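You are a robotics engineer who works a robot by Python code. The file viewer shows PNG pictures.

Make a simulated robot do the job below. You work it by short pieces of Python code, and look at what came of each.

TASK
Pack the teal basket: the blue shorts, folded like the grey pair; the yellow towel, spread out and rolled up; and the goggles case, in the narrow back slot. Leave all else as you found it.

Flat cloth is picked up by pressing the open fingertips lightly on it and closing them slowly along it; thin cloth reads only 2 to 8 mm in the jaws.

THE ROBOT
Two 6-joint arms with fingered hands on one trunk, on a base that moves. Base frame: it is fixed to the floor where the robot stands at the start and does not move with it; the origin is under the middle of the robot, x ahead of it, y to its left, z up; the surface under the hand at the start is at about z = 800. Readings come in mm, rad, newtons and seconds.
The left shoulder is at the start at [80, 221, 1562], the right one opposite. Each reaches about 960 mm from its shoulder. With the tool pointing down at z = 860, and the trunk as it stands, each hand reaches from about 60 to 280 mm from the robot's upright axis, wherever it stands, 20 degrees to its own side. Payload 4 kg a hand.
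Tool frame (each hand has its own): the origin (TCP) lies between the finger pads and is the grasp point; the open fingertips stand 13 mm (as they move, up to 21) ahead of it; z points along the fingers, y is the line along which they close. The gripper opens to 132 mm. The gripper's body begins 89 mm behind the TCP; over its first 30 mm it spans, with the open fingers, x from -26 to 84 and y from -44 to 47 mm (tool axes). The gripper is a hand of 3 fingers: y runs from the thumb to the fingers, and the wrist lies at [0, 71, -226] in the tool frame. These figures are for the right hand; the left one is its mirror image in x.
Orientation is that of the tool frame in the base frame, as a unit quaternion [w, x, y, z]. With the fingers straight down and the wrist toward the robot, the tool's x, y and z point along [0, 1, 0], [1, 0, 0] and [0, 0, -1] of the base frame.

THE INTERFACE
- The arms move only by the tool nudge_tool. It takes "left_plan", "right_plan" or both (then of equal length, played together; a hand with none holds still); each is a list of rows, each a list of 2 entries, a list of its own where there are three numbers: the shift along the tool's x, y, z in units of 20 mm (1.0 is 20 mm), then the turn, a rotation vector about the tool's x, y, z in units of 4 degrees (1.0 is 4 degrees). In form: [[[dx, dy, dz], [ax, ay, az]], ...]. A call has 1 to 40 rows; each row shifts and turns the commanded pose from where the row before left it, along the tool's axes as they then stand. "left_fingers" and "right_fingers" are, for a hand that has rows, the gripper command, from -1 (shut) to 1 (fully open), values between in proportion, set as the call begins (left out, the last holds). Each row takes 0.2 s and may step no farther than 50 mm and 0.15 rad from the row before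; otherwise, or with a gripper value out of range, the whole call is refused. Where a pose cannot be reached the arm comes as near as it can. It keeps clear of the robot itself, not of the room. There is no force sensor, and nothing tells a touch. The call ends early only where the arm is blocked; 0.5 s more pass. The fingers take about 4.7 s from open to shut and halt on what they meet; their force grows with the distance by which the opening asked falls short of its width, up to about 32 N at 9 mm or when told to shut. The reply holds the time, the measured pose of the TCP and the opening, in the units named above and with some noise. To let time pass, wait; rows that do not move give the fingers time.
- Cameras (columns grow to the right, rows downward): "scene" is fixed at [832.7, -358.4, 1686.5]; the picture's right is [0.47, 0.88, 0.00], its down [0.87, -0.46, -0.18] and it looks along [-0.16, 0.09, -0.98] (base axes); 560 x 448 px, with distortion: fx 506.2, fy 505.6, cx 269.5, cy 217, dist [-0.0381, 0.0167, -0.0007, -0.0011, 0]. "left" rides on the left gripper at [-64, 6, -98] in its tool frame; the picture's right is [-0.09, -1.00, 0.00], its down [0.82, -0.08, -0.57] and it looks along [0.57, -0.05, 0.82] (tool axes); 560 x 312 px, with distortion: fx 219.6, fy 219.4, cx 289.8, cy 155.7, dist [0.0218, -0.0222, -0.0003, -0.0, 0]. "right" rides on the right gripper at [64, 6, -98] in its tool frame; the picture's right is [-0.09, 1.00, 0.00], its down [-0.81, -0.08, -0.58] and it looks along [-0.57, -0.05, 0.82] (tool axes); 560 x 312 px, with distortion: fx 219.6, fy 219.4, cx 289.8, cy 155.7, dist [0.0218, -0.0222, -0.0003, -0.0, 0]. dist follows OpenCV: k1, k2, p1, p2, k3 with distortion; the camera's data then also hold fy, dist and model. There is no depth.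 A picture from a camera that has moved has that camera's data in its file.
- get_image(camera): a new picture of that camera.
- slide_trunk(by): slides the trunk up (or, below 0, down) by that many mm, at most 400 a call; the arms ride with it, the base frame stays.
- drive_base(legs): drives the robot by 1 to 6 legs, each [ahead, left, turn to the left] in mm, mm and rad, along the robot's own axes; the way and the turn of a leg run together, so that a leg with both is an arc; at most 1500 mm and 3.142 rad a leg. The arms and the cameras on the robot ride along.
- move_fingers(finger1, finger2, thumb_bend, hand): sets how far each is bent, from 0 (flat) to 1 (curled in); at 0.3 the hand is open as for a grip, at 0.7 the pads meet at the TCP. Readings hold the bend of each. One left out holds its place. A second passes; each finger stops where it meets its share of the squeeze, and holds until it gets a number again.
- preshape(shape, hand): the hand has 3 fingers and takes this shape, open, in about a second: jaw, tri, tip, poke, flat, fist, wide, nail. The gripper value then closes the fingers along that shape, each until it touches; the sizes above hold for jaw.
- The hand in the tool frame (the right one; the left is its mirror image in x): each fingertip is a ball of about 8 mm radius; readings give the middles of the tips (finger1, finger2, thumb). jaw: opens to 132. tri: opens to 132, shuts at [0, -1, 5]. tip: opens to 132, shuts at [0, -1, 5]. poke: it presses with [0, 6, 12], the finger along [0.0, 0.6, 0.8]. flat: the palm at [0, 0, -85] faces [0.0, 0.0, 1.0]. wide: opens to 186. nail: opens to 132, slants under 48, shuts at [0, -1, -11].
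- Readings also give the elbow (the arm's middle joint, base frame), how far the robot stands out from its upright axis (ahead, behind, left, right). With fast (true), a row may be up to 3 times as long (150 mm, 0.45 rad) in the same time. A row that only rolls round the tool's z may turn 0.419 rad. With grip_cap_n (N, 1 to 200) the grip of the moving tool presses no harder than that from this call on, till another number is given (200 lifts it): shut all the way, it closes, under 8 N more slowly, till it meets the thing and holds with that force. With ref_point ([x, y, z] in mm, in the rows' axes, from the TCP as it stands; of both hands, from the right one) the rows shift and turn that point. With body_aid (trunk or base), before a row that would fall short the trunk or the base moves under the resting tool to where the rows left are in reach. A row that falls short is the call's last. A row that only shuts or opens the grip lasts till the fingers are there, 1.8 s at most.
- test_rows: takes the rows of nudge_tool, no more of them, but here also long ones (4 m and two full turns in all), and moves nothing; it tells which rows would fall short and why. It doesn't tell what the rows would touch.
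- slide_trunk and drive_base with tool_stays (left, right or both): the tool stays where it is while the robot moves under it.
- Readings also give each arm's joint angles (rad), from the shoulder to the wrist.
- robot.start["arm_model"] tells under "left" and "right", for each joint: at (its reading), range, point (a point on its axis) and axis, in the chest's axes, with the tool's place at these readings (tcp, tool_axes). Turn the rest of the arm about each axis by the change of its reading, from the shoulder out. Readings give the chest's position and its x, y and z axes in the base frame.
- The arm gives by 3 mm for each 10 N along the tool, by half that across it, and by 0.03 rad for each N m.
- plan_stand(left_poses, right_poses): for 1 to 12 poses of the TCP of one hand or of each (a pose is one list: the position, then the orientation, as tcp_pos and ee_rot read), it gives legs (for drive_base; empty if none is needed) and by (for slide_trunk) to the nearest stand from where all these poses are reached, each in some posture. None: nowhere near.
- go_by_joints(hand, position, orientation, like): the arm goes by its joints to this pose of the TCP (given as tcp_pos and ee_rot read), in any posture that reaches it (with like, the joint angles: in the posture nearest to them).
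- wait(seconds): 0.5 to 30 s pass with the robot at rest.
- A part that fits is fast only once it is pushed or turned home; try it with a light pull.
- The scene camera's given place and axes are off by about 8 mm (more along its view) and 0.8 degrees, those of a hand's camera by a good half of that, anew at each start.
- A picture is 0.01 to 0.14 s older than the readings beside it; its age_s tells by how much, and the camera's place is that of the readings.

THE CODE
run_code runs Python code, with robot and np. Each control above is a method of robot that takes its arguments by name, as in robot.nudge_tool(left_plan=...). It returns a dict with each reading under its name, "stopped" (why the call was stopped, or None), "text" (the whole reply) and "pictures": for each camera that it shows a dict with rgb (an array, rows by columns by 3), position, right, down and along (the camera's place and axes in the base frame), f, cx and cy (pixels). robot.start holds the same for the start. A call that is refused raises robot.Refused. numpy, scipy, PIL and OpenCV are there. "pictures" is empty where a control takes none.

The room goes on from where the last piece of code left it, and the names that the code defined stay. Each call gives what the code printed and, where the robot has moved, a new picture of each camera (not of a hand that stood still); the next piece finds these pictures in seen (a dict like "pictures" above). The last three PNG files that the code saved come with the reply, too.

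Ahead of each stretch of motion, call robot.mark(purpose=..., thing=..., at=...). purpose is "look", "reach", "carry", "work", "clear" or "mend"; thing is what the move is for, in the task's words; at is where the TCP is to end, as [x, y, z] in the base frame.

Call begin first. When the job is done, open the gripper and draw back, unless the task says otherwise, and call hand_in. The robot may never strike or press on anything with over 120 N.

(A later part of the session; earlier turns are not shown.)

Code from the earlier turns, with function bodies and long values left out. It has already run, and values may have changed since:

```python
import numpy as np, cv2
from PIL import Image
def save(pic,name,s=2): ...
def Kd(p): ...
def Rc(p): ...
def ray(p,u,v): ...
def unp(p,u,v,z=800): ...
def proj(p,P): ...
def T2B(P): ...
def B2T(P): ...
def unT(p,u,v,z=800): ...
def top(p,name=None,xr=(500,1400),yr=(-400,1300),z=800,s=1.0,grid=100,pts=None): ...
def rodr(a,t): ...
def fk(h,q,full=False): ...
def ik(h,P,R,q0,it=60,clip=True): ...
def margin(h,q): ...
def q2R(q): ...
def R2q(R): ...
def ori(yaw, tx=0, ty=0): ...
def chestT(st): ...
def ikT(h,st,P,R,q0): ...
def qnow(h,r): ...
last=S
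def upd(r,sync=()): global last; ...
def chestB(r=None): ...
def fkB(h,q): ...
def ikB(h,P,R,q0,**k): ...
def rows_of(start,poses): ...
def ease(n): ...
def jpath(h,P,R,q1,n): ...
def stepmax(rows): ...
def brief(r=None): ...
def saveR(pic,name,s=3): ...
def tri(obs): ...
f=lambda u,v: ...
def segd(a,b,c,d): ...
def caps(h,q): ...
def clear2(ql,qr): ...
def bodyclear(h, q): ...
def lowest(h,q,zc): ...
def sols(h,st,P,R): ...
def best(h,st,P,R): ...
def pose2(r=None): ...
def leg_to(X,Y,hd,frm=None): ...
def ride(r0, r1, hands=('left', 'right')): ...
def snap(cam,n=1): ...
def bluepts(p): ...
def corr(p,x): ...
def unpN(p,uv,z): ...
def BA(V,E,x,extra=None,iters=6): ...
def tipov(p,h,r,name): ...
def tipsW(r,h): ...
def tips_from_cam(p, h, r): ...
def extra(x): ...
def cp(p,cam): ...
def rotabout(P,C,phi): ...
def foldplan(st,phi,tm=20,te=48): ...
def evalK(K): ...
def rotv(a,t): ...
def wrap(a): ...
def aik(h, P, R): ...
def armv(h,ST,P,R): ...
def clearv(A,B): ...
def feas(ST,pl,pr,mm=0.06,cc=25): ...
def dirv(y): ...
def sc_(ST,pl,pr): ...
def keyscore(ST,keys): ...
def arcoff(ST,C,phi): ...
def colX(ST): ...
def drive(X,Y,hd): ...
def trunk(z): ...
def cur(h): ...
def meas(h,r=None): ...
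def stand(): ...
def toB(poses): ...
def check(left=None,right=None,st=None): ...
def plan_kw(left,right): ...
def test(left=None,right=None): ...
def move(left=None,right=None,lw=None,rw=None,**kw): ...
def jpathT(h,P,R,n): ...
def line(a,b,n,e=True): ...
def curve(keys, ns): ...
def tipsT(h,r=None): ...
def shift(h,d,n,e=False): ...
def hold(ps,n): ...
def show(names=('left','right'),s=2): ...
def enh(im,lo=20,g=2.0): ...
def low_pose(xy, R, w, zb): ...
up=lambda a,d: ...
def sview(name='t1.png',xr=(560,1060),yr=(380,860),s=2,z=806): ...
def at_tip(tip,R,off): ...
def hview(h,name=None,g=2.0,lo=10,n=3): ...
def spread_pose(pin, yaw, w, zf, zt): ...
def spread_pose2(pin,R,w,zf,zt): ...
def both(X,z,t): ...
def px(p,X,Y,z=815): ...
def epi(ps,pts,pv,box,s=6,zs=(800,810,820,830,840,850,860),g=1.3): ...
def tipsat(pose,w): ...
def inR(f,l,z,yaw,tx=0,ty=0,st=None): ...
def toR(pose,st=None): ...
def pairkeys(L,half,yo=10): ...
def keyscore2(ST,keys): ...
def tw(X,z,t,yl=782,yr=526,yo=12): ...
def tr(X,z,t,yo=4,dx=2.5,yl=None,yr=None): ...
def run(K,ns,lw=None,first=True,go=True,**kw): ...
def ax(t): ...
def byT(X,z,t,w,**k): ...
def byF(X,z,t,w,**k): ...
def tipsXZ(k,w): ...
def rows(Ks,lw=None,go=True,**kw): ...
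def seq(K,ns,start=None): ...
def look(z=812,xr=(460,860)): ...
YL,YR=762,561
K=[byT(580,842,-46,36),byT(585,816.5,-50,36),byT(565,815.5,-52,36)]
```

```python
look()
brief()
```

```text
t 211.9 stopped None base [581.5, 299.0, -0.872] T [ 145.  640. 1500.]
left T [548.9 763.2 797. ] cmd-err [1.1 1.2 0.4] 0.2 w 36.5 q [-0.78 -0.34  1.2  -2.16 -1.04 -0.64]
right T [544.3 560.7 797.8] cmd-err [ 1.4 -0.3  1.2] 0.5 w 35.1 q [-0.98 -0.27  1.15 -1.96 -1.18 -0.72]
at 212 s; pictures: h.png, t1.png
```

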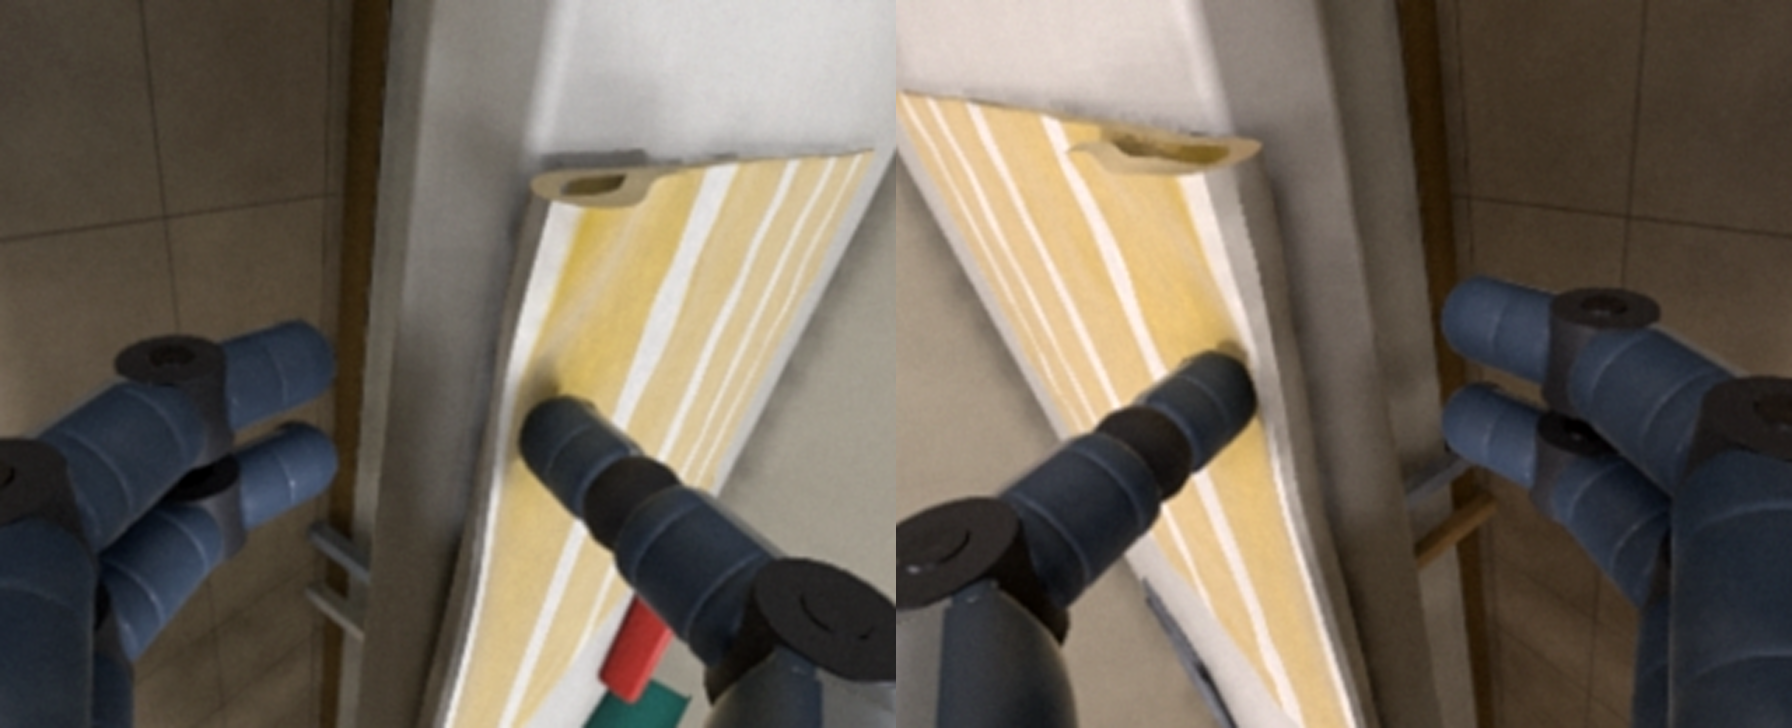

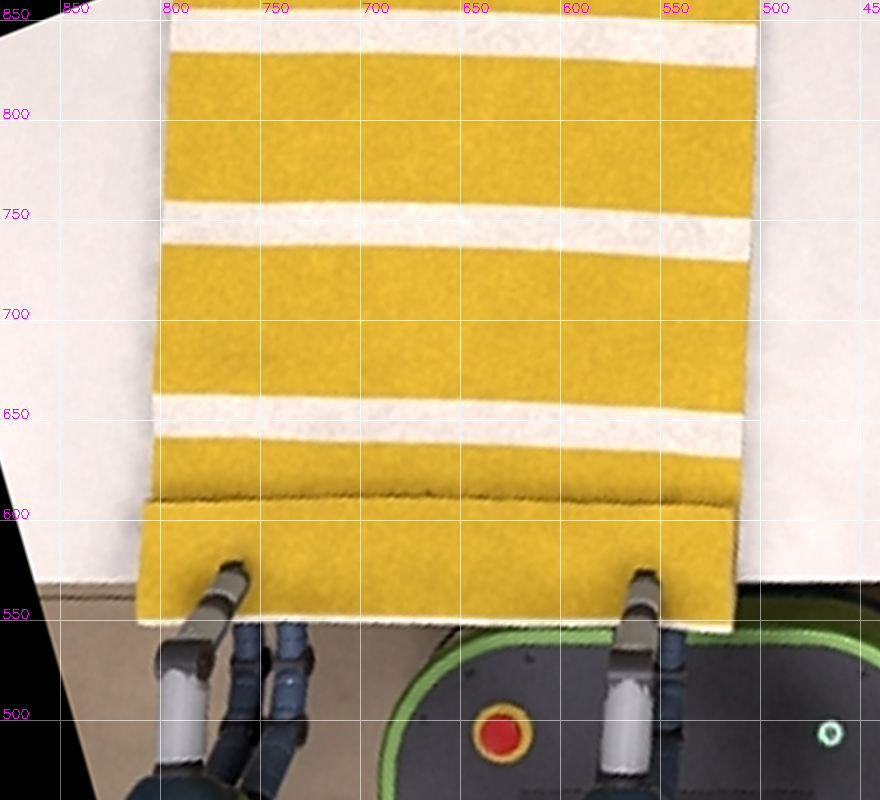

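```python
for w in (36,25,14,6,3):
    k=byT(565,815.5,-52,w); print(w,k[0][0].round(1),tipsXZ(k,w))
print(tipsT('left'),tipsT('right'))
```

```text
36 [547.9 762.  796.6] ([533.0, 773.0], [565.0, 815.0])
25 [551.3 762.  800.9] ([540.0, 782.0], [565.0, 815.0])
14 [554.7 762.  805.2] ([547.0, 791.0], [565.0, 815.0])
6 [557.1 762.  808.4] ([551.0, 797.0], [565.0, 815.0])
3 [558.  762.  809.6] ([553.0, 799.0], [565.0, 815.0])
[[536.7162183  774.69723255 773.6333222 ]
 [536.82878866 750.09110517 774.06439476]
 [568.36256407 764.95492021 815.52181883]] [[532.75883437 551.64725358 773.24147174]
 [533.48675722 575.47024341 775.08410128]
 [564.28714502 558.79706816 817.12433604]]
at 212 s; pictures: none, as the robot has not moved
```

```python
robot.mark(purpose='reach',thing='yellow towel',at=list(T2B(np.array([556,662,809.]))))
Ks=[byT(565,816,-52,w) for w in (30.4,24.8,19.2,13.6,8,6,6)]
rows(Ks,lw=0)
brief();look()
```

```text
7 rows arms clear 31@0 | left margin 0.69@5 body 54 low 820 dq 0.01 step [3.2, 0.0] | right margin 0.64@0 body 45 low 820 dq 0.01 step [3.2, 0.0]
t 213.9 stopped None base [581.5, 299.0, -0.872] T [ 144.  640. 1500.]
left T [555.8 763.1 809. ] cmd-err [-1.3  1.1  0.1] 0.2 w 0.0 q [-0.74 -0.36  1.26 -2.17 -1.   -0.67]
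right T [552.4 560.9 810.4] cmd-err [ 0.3 -0.1  1.5] 0.5 w 0.0 q [-0.94 -0.29  1.22 -1.97 -1.14 -0.75]
at 214 s; pictures: scene, right, left, h.png, t1.png
```

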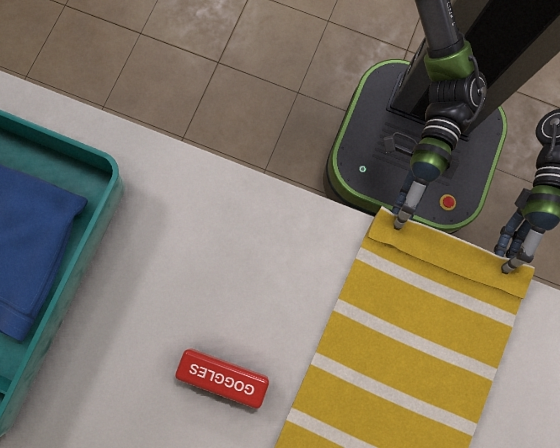

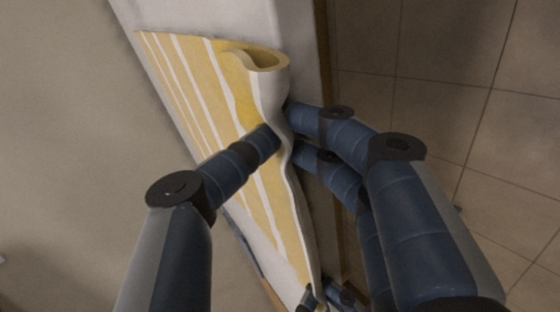

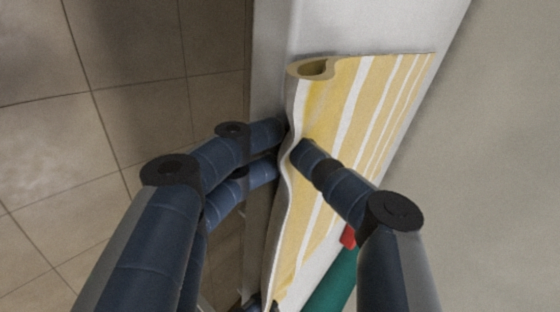

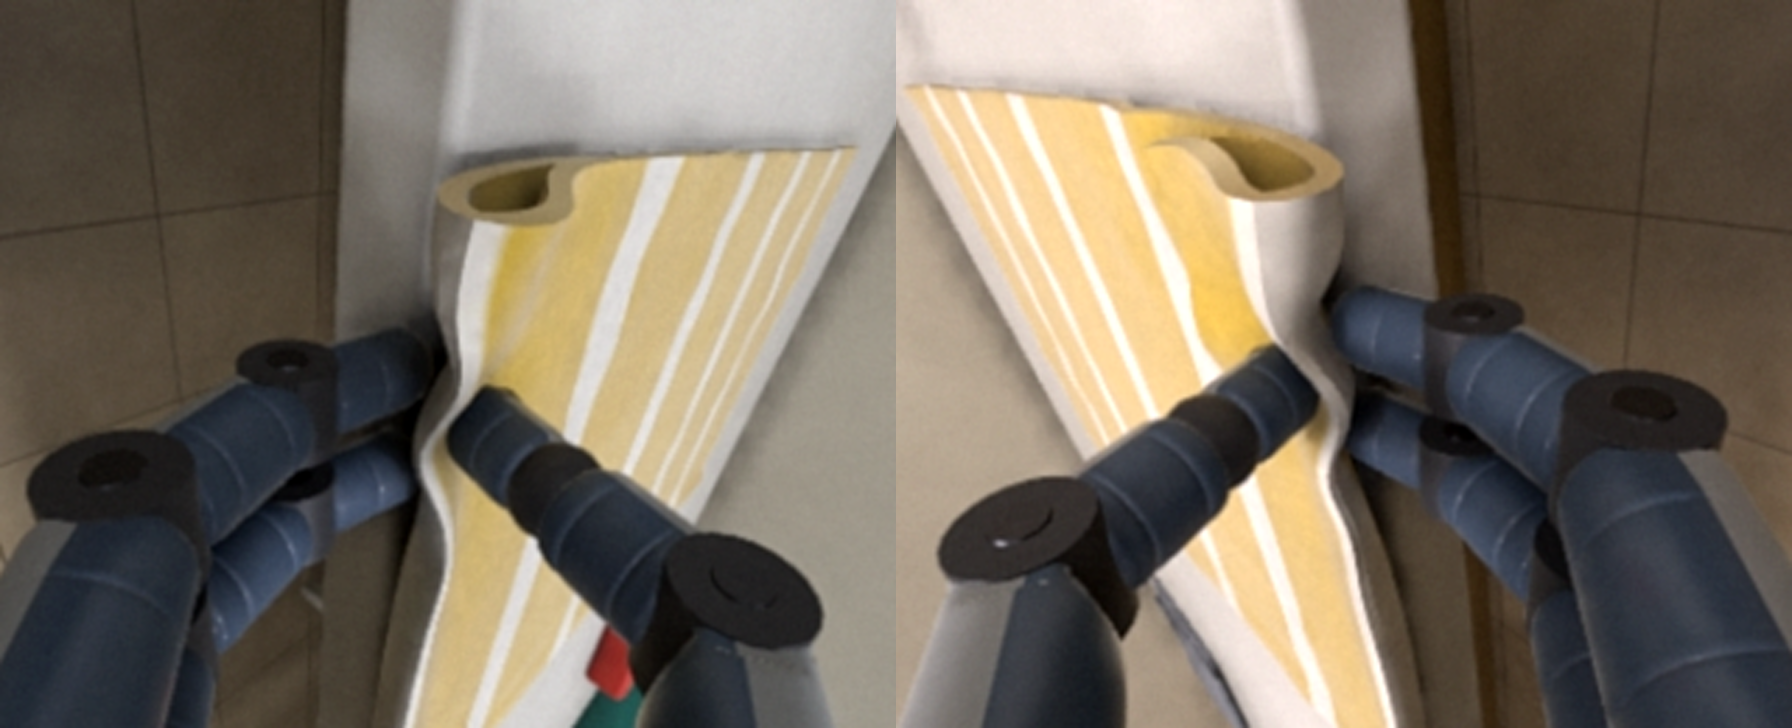

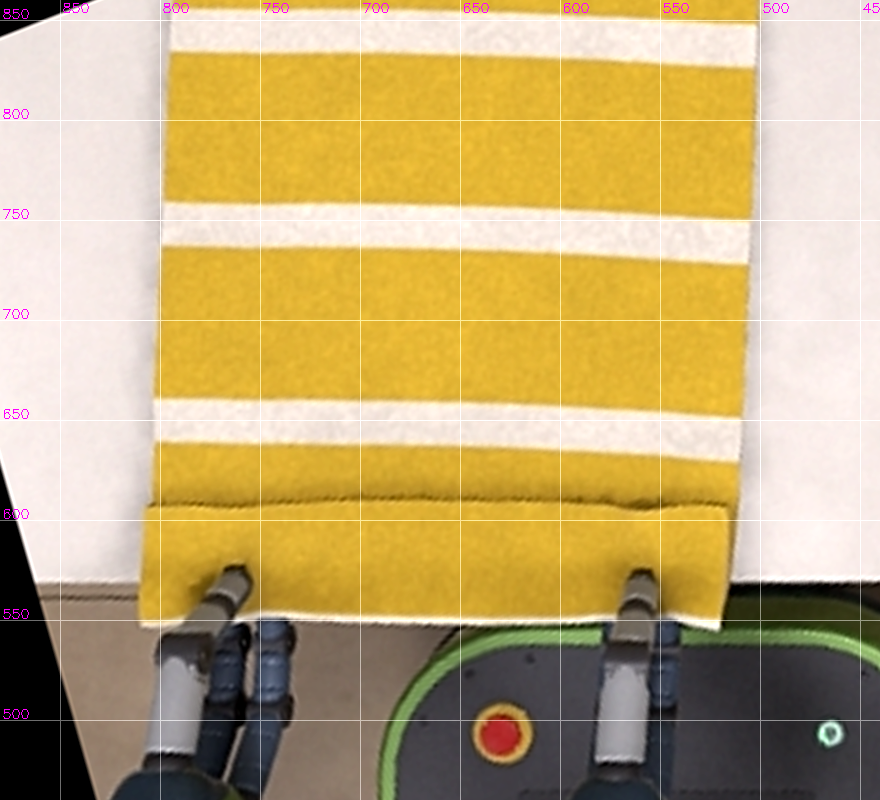

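```python
robot.mark(purpose='work',thing='yellow towel',at=list(T2B(np.array([572,662,829.]))))
K=[byT(540,823,-28,0),byT(535,830,0,0),byT(545,834,22,0),byT(562,830,36,0),byT(576,821.5,42,0)]
run(K,[4,4,3,2,3])
brief();look()
```

```text
16 rows arms clear 17@15 | left margin 0.12@15 body 56 low 856 dq 0.35 step [9.8, 0.128] | right margin 0.27@15 body 48 low 856 dq 0.25 step [9.8, 0.128]
t 217.9 stopped None base [581.5, 299.0, -0.872] T [ 147.  641. 1500.]
left T [575.1 763.1 831.1] cmd-err [0.7 1.1 0.8] 0.2 w 0.0 q [-0.22  0.24  1.15 -0.02 -1.43 -2.88]
right T [570.4 561.4 831.3] cmd-err [1.1 0.4 1. ] 0.5 w 0.0 q [-0.32  0.28  1.1  -0.04 -1.43 -2.74]
at 218 s; pictures: scene, right, left, h.png, t1.png
```

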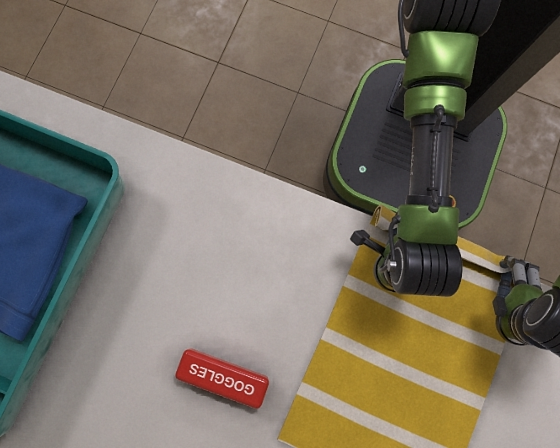

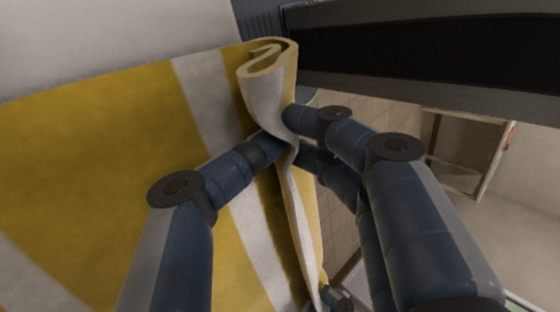

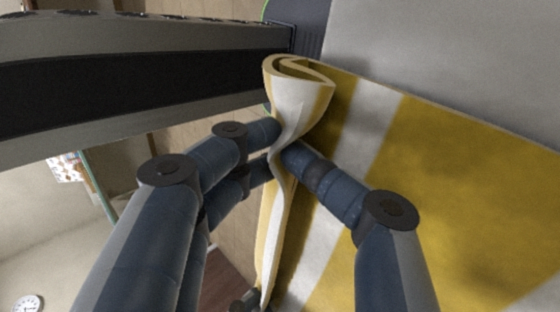

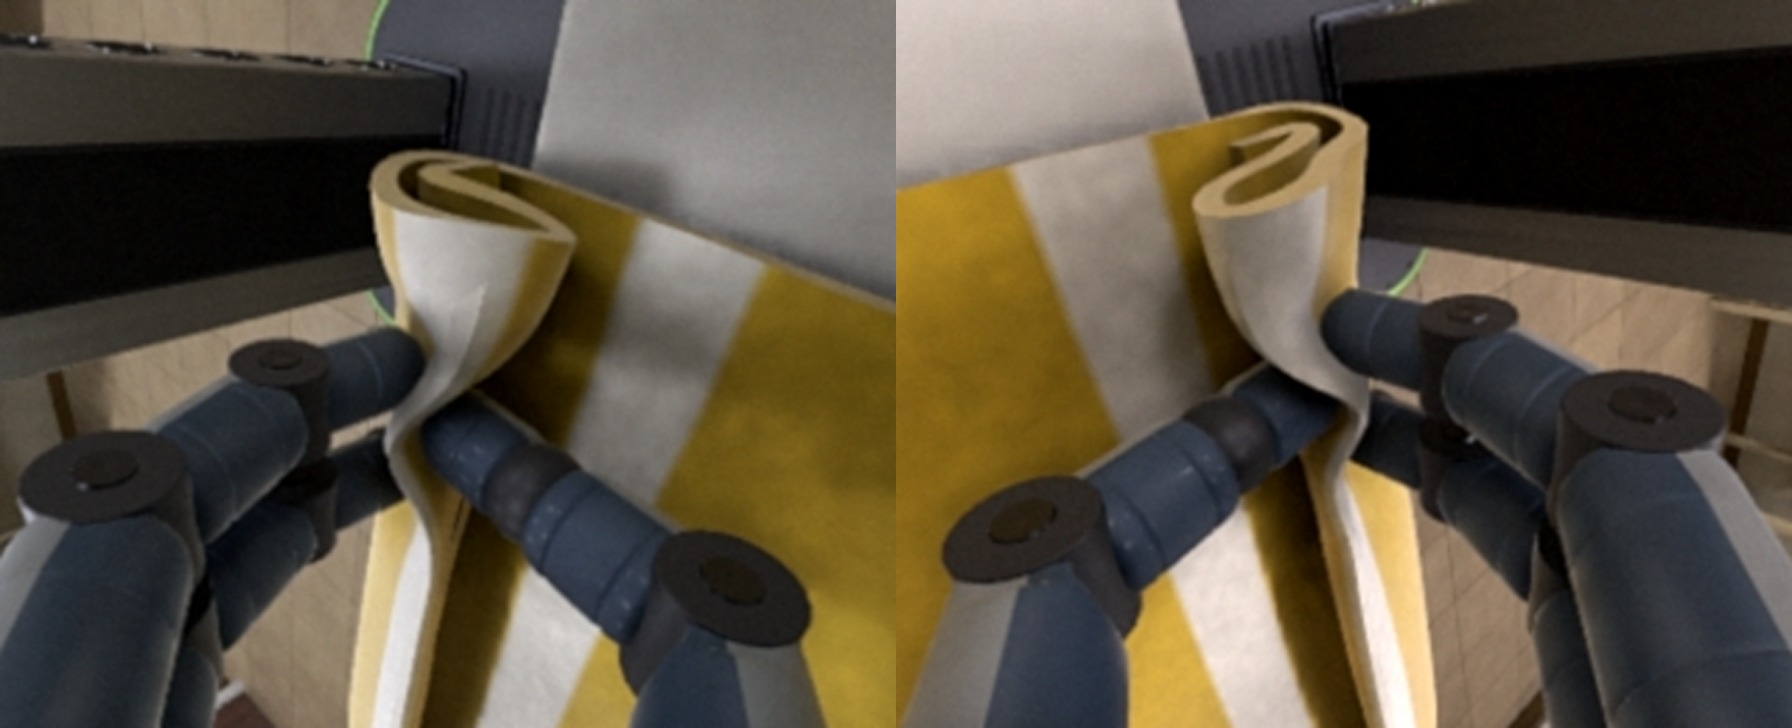

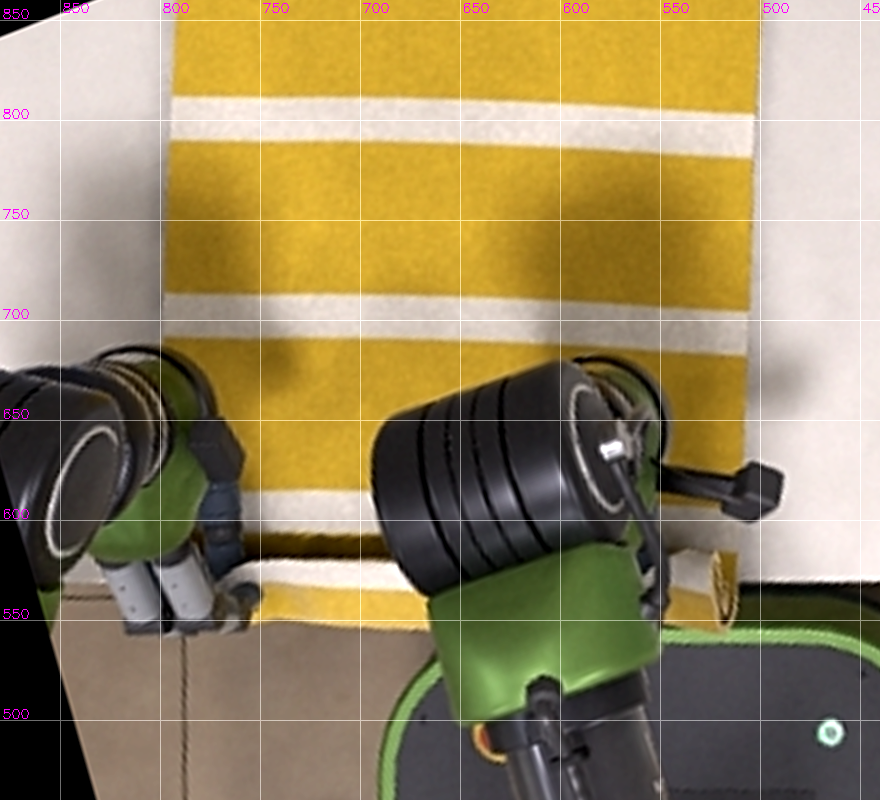

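```python
robot.mark(purpose='work',thing='yellow towel',at=list(T2B(np.array([590,662,835.]))))
S=[(566,832,34,5.6),(569,830,26,11.2),(571,828,18,16.8),(572,825.5,11,22.4),(573,823,4,28),(573,822.5,-2,30),(573,826,-7,30),(572,832,-12,30),(569,838,-17,30)]
Ks=[byF(*s) for s in S]
for k,s in zip(Ks,S): print(s,tipsXZ(k,s[3]))
rows(Ks,lw=30)
brief();look()
```

```text
(566, 832, 34, 5.6) ([566.0, 832.0], [585.0, 820.0])
(569, 830, 26, 11.2) ([569.0, 830.0], [595.0, 818.0])
(571, 828, 18, 16.8) ([571.0, 828.0], [603.0, 818.0])
(572, 825.5, 11, 22.4) ([572.0, 825.0], [611.0, 819.0])
(573, 823, 4, 28) ([573.0, 823.0], [618.0, 821.0])
(573, 822.5, -2, 30) ([573.0, 823.0], [620.0, 825.0])
(573, 826, -7, 30) ([573.0, 826.0], [619.0, 833.0])
(572, 832, -12, 30) ([572.0, 832.0], [618.0, 843.0])
(569, 838, -17, 30) ([569.0, 838.0], [614.0, 852.0])
9 rows arms clear 18@0 | left margin 0.14@0 body 57 low 982 dq 0.15 step [8.8, 0.14] | right margin 0.30@0 body 53 low 982 dq 0.14 step [8.8, 0.14]
t 220.3 stopped None base [581.5, 299.0, -0.872] T [ 145.  640. 1500.]
left T [592.8 762.8 849.6] cmd-err [0.6 0.8 0.5] 0.3 w 24.5 q [-0.4  -0.31  1.74 -0.69 -0.59 -2.28]
right T [588.1 561.1 851. ] cmd-err [0.9 0.1 1.9] 0.7 w 30.6 q [-0.57 -0.27  1.71 -0.84 -0.73 -2.04]
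at 220 s; pictures: scene, right, left, h.png, t1.png
```

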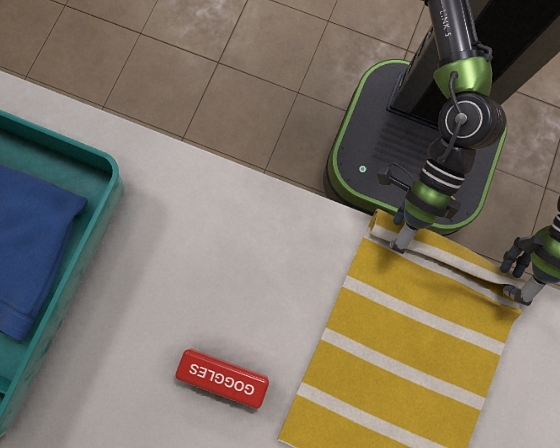

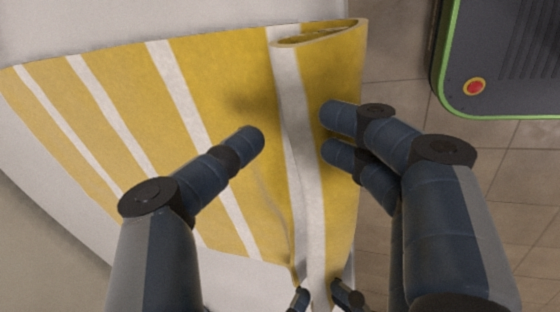

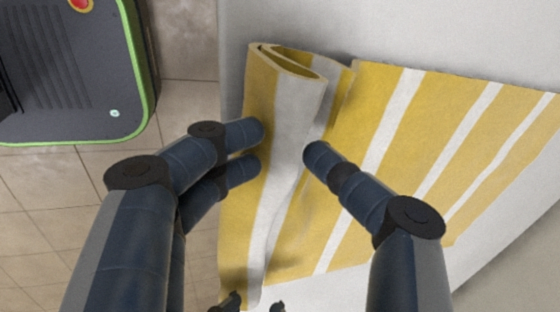

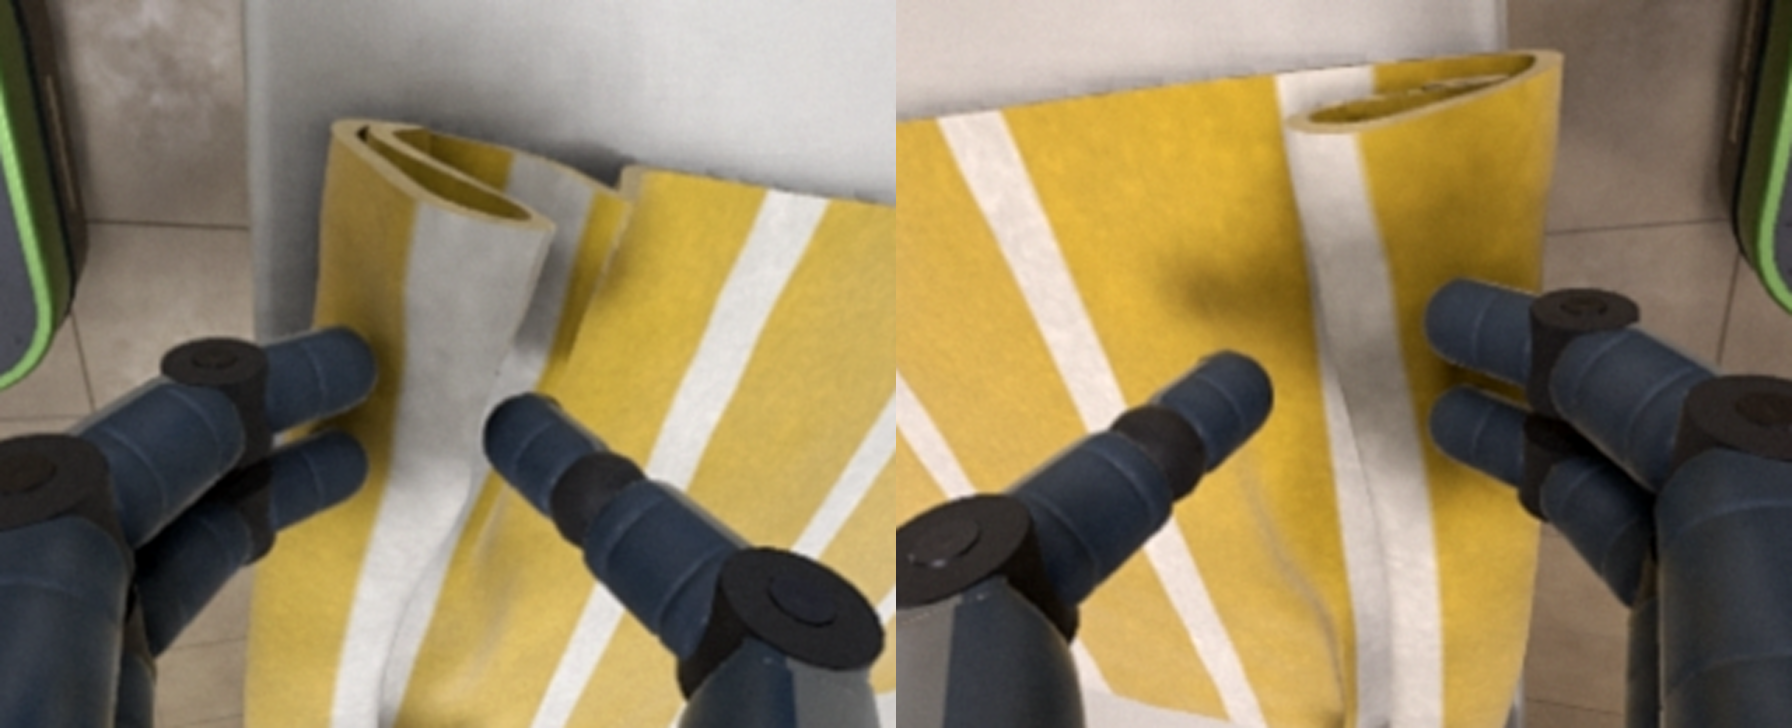

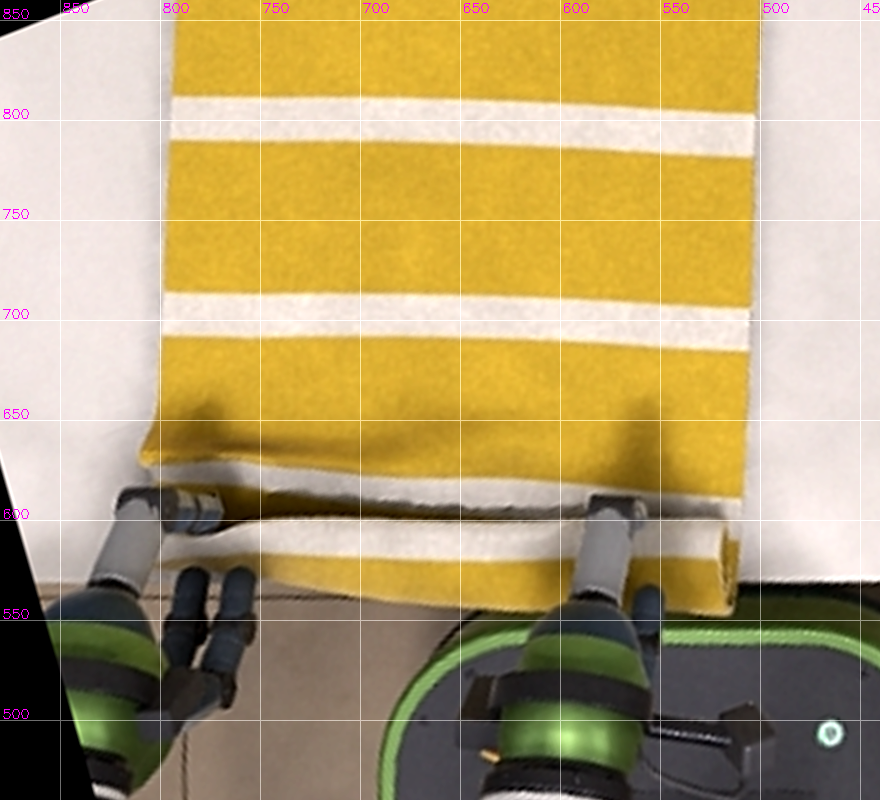

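```python
print(last['text'][:1500])
a=snap('left',3);s=snap('scene',4);b=snap('right',3)
Image.fromarray(cv2.resize(enh(a['rgb'][0:312,170:420],10,1.05),None,fx=4,fy=4,interpolation=cv2.INTER_CUBIC)).save('a.png')
Image.fromarray(cv2.resize(enh(s['rgb'][180:340,350:560],10,1.05),None,fx=7,fy=7,interpolation=cv2.INTER_CUBIC)).save('s.png')
Image.fromarray(cv2.resize(enh(b['rgb'][0:312,170:420],10,1.2),None,fx=4,fy=4,interpolation=cv2.INTER_CUBIC)).save('b.png')
print(tipsT('left'),tipsT('right'))
```

```text
t: 220.3
left_tcp_pos: [965.4, 34.5, 849.6]
left_ee_rot: [0.045, -0.357, 0.922, -0.141]
left_gripper_width: 24.5
left_shape: jaw
left_bend: [0.64, 0.64, 0.63]
left_fingertips: [[-12.4, 18.2, 5.1], [12.0, 19.3, 4.1], [0.1, -20.3, 3.7]]
left_joint angles: [-0.405, -0.311, 0.0, 1.738, -0.686, -0.59, -2.276]
left_elbow: [782.0, 455.0, 1131.0]
right_tcp_pos: [807.7, -91.2, 851.0]
right_ee_rot: [0.061, -0.296, 0.943, -0.138]
right_gripper_width: 30.6
right_shape: jaw
right_bend: [0.61, 0.61, 0.61]
right_fingertips: [[11.5, 22.3, 4.9], [-12.0, 23.1, 5.2], [-0.2, -23.2, 3.3]]
right_joint angles: [-0.571, -0.267, 0.0, 1.707, -0.838, -0.733, -2.035]
right_elbow: [406.0, 116.0, 1128.0]
left joints allow a turn about the tool's z of: [0.175, -5.76]
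right joints allow a turn about the tool's z of: [5.585, -0.349]
trunk travel left (down, up): [-752.0, 88.0]
robot x, y, heading: [581.5, 299.0, -0.872]
stands out: [500.0, 290.0, 320.0, 320.0]
chest position: [584.5, 299.3, 1499.6]
chest axes: [[0.6408, -0.7677, -0.0006], [0.7677, 0.6408, 0.0], [0.0004, -0.0005, 1.0]]
[[576.40059713 774.32559121 839.18421464]
 [576.02806964 749.90646831 840.25082621]
 [613.26915514 763.50957493 851.99761476]] [[567.36828545 551.70598875 839.32779228]
 [568.64465972 575.18540559 839.58827966]
 [611.12551504 559.29586527 854.73553815]]
at 220 s; pictures: a.png, s.png, b.png
```

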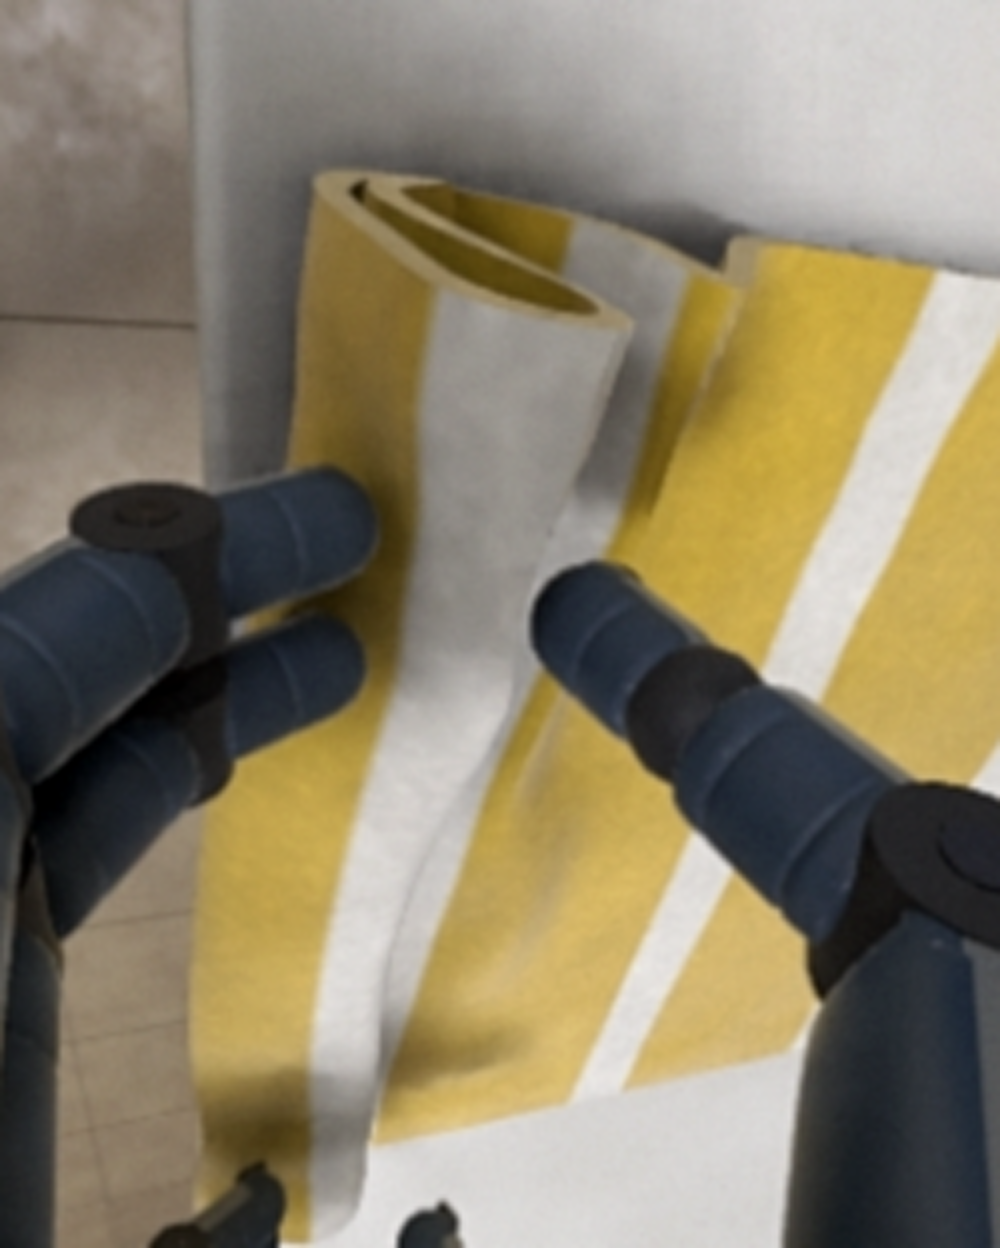

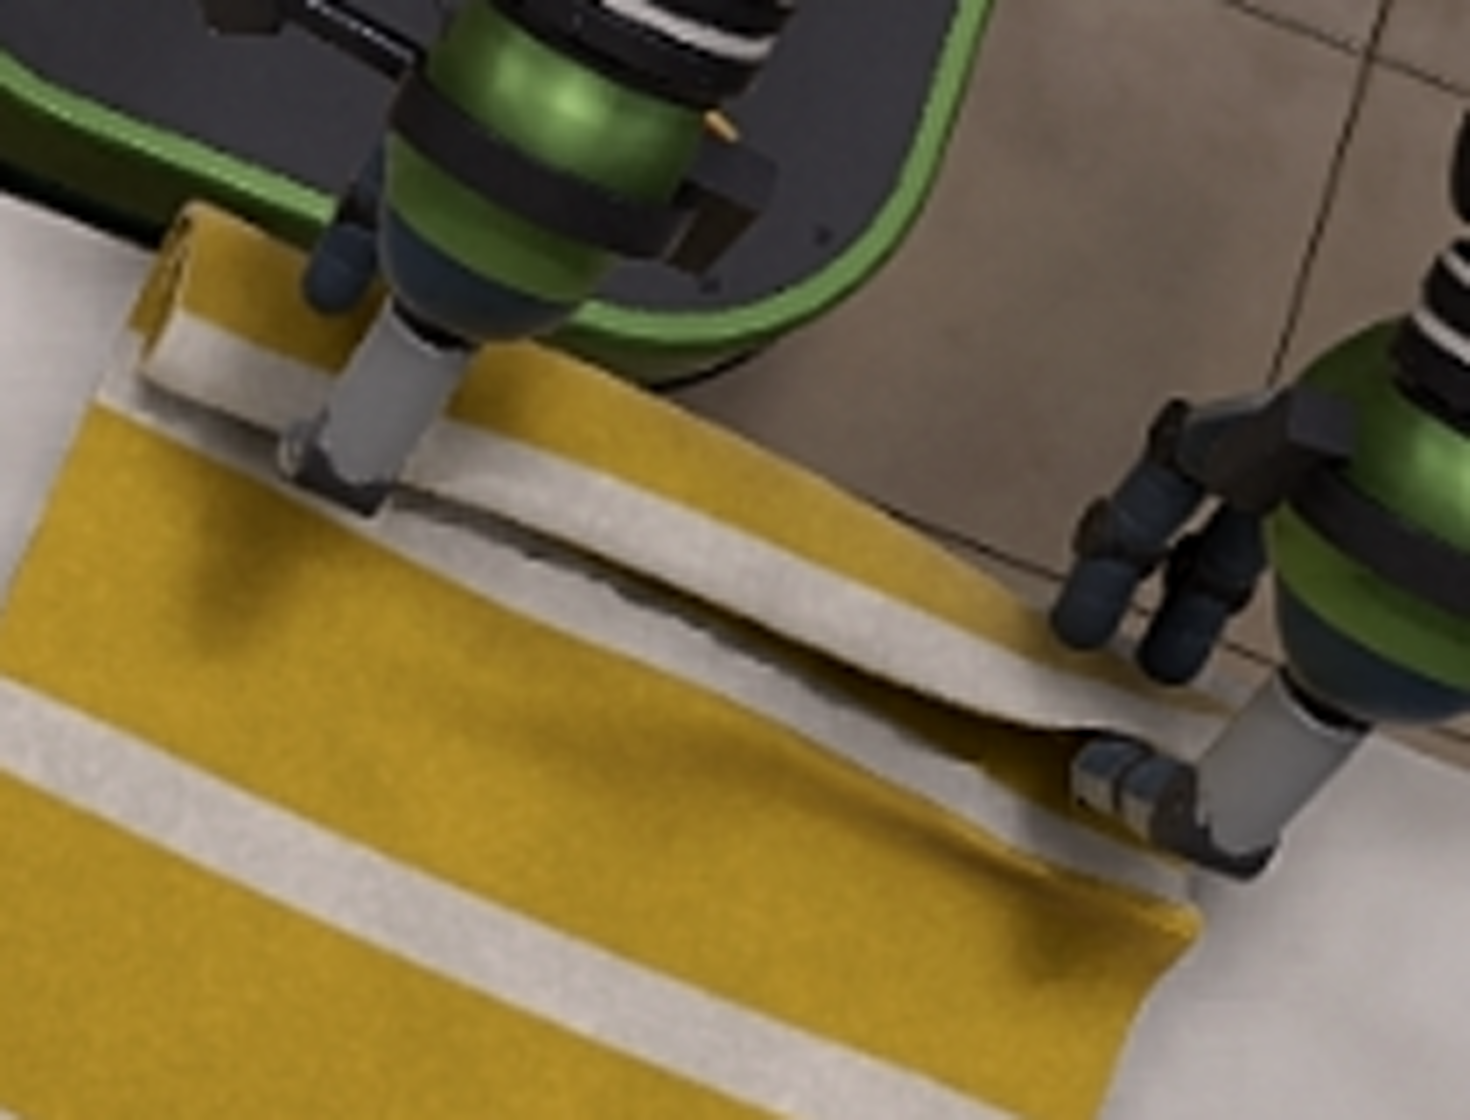

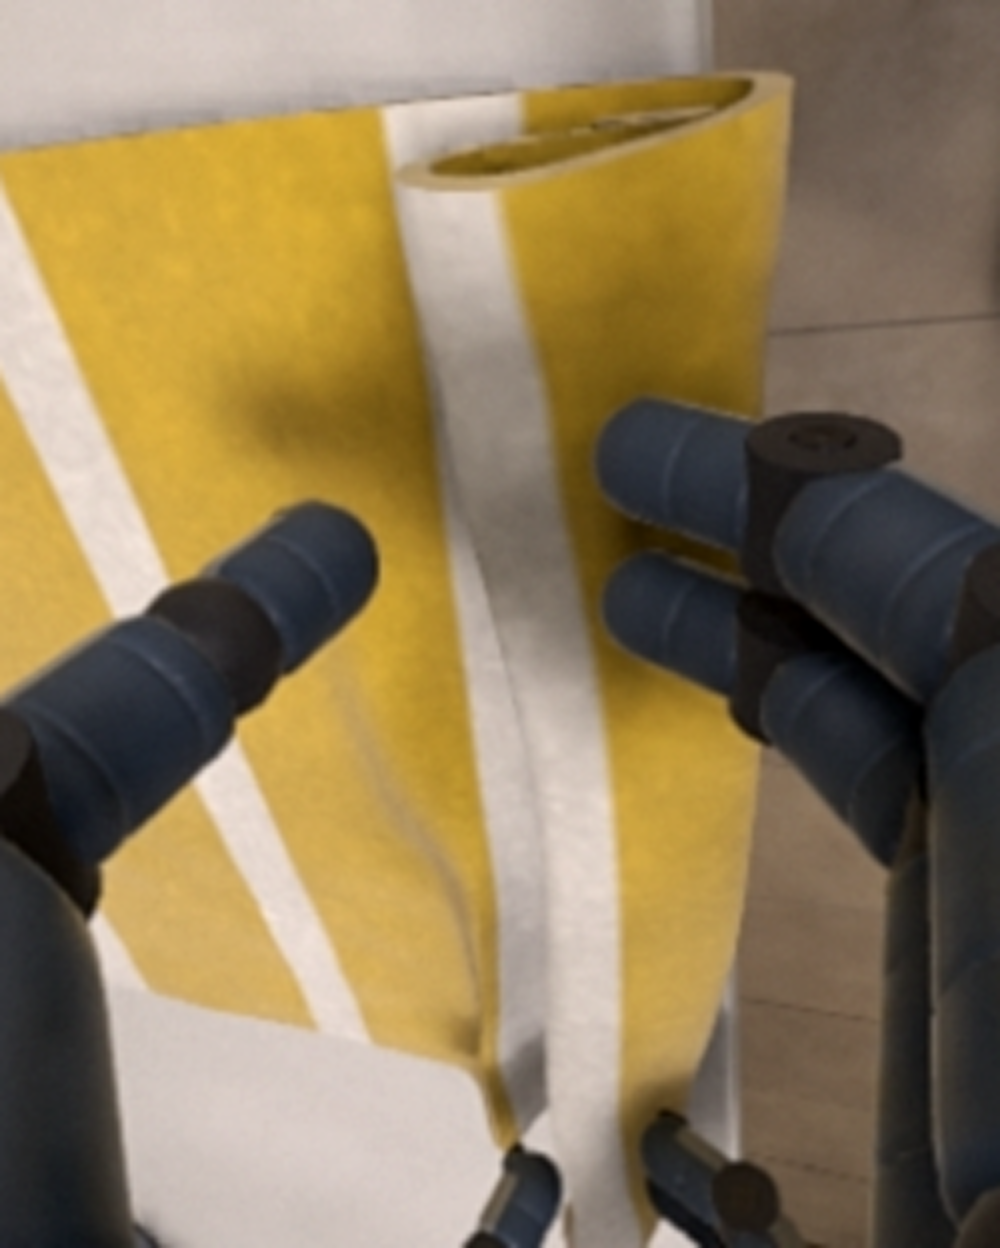

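```python
r=robot.get_image(camera='left'); print(r['text'][:900])
```

```text
taken
at 220 s; pictures: none, as the robot has not moved
```

```python
A=cp(a,'left');S_=cp(s,'scene');B=cp(b,'right')
for w in (24.5,30):
    t=tipsat(meas('left'),w); uv=proj(A,[T2B(p) for p in t]); print(w,((uv-[170,0])*4+1.5).round())
t=tipsT('right'); uv=proj(B,[T2B(p) for p in t]); print(((uv-[170,0])*4+1.5).round())
t=tipsT('left'); uv=proj(B,[T2B(p) for p in t]); print('left tips in right',((uv-[170,0])*4+1.5).round())
uv=proj(S_,[T2B(p) for p in t]); print('left tips in scene',((uv-[350,180])*7+3).round())
fa=lambda u,v:(170+(u-1.5)/4,(v-1.5)/4)
fs=lambda u,v:(350+(u-3)/7,180+(v-3)/7)
# points of the left end assumed in plane Y=808
def onY(P,u,v,Y):
    p0=B2T(np.array(P['position'])); p1=B2T(np.array(P['position'])+ray(P,u,v)); d=p1-p0; return p0+d*(Y-p0[1])/d[1]
for nm,uv in dict(rear=(315,180),stripe0=(432,290),fold=(632,325),base_s0=(570,222),base_s1=(686,268),buckle=(735,290),b2=(730,240)).items():
    print(nm,onY(A,*fa(*uv),807).round(),onY(A,*fa(*uv),812).round())
for nm,uv in dict(rear=(790,78),stripe0=(498,192),fold=(397,180),base_s0=(522,95),base_s1=(384,108)).items():
    print(nm,onY(B,*fa(*uv),512).round(),onY(B,*fa(*uv),520).round())
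```

```text
24.5 [[295. 656.]
 [291. 510.]
 [589. 614.]]
30 [[276. 655.]
 [270. 508.]
 [608. 616.]]
[[656. 469.]
 [657. 617.]
 [324. 580.]]
left tips in right [[ 676. 1193.]
 [ 672. 1157.]
 [ 531. 1193.]]
left tips in scene [[1179.  658.]
 [1087.  619.]
 [1118.  780.]]
rear [582. 807. 801.] [577. 812. 831.]
stripe0 [586. 807. 854.] [580. 812. 873.]
fold [605. 807. 862.] [595. 812. 879.]
base_s0 [617. 807. 814.] [605. 812. 841.]
base_s1 [625. 807. 836.] [611. 812. 859.]
buckle [627. 807. 846.] [612. 812. 866.]
b2 [643. 807. 816.] [626. 812. 843.]
rear [552. 512. 827.] [554. 520. 758.]
stripe0 [574. 512. 866.] [588. 520. 821.]
fold [588. 512. 853.] [612. 520. 800.]
base_s0 [591. 512. 795.] [615. 520. 708.]
base_s1 [621. 512. 776.] [664. 520. 677.]
at 220 s; pictures: none, as the robot has not moved
```

```python
robot.mark(purpose='mend',thing='yellow towel',at=list(T2B(np.array([626,762,840.]))))
S=[(575,840,-19,28),(582,840.5,-21,34),(590,838,-23,39),(596,833,-24,42),(599,828,-24,42),(599,825,-24,42)]
pl=[byF(*s)[0] for s in S]
check(pl,None); print(robot.test_rows(**plan_kw(pl,None))['text'][:100])
move(pl,None,lw=42)
brief();look();print(last['left_fingertips'])
```

```text
6 rows arms clear 41@0 | left margin 0.78@0 body 61 low 956 dq 0.07 step [9.9, 0.035]
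every row is in reach
left fingertips at the last pose, as now bent (base frame): [[986.0, 28.0, 830
t 221.9 stopped None base [581.5, 299.0, -0.872] T [ 146.  640. 1500.]
left T [627.  763.2 841.8] cmd-err [0.9 1.2 0.8] 0.3 w 40.5 q [-0.39 -0.26  1.63 -0.95 -0.46 -2.03]
right T [588.6 561.  850.7] cmd-err [ 1.4 -0.   1.6] 0.5 w 30.6 q [-0.57 -0.26  1.71 -0.84 -0.74 -2.04]
[[-12.8, 28.8, 5.4], [12.6, 28.5, 6.1], [0.5, -30.1, 3.7]]
at 222 s; pictures: scene, left, h.png, t1.png
```

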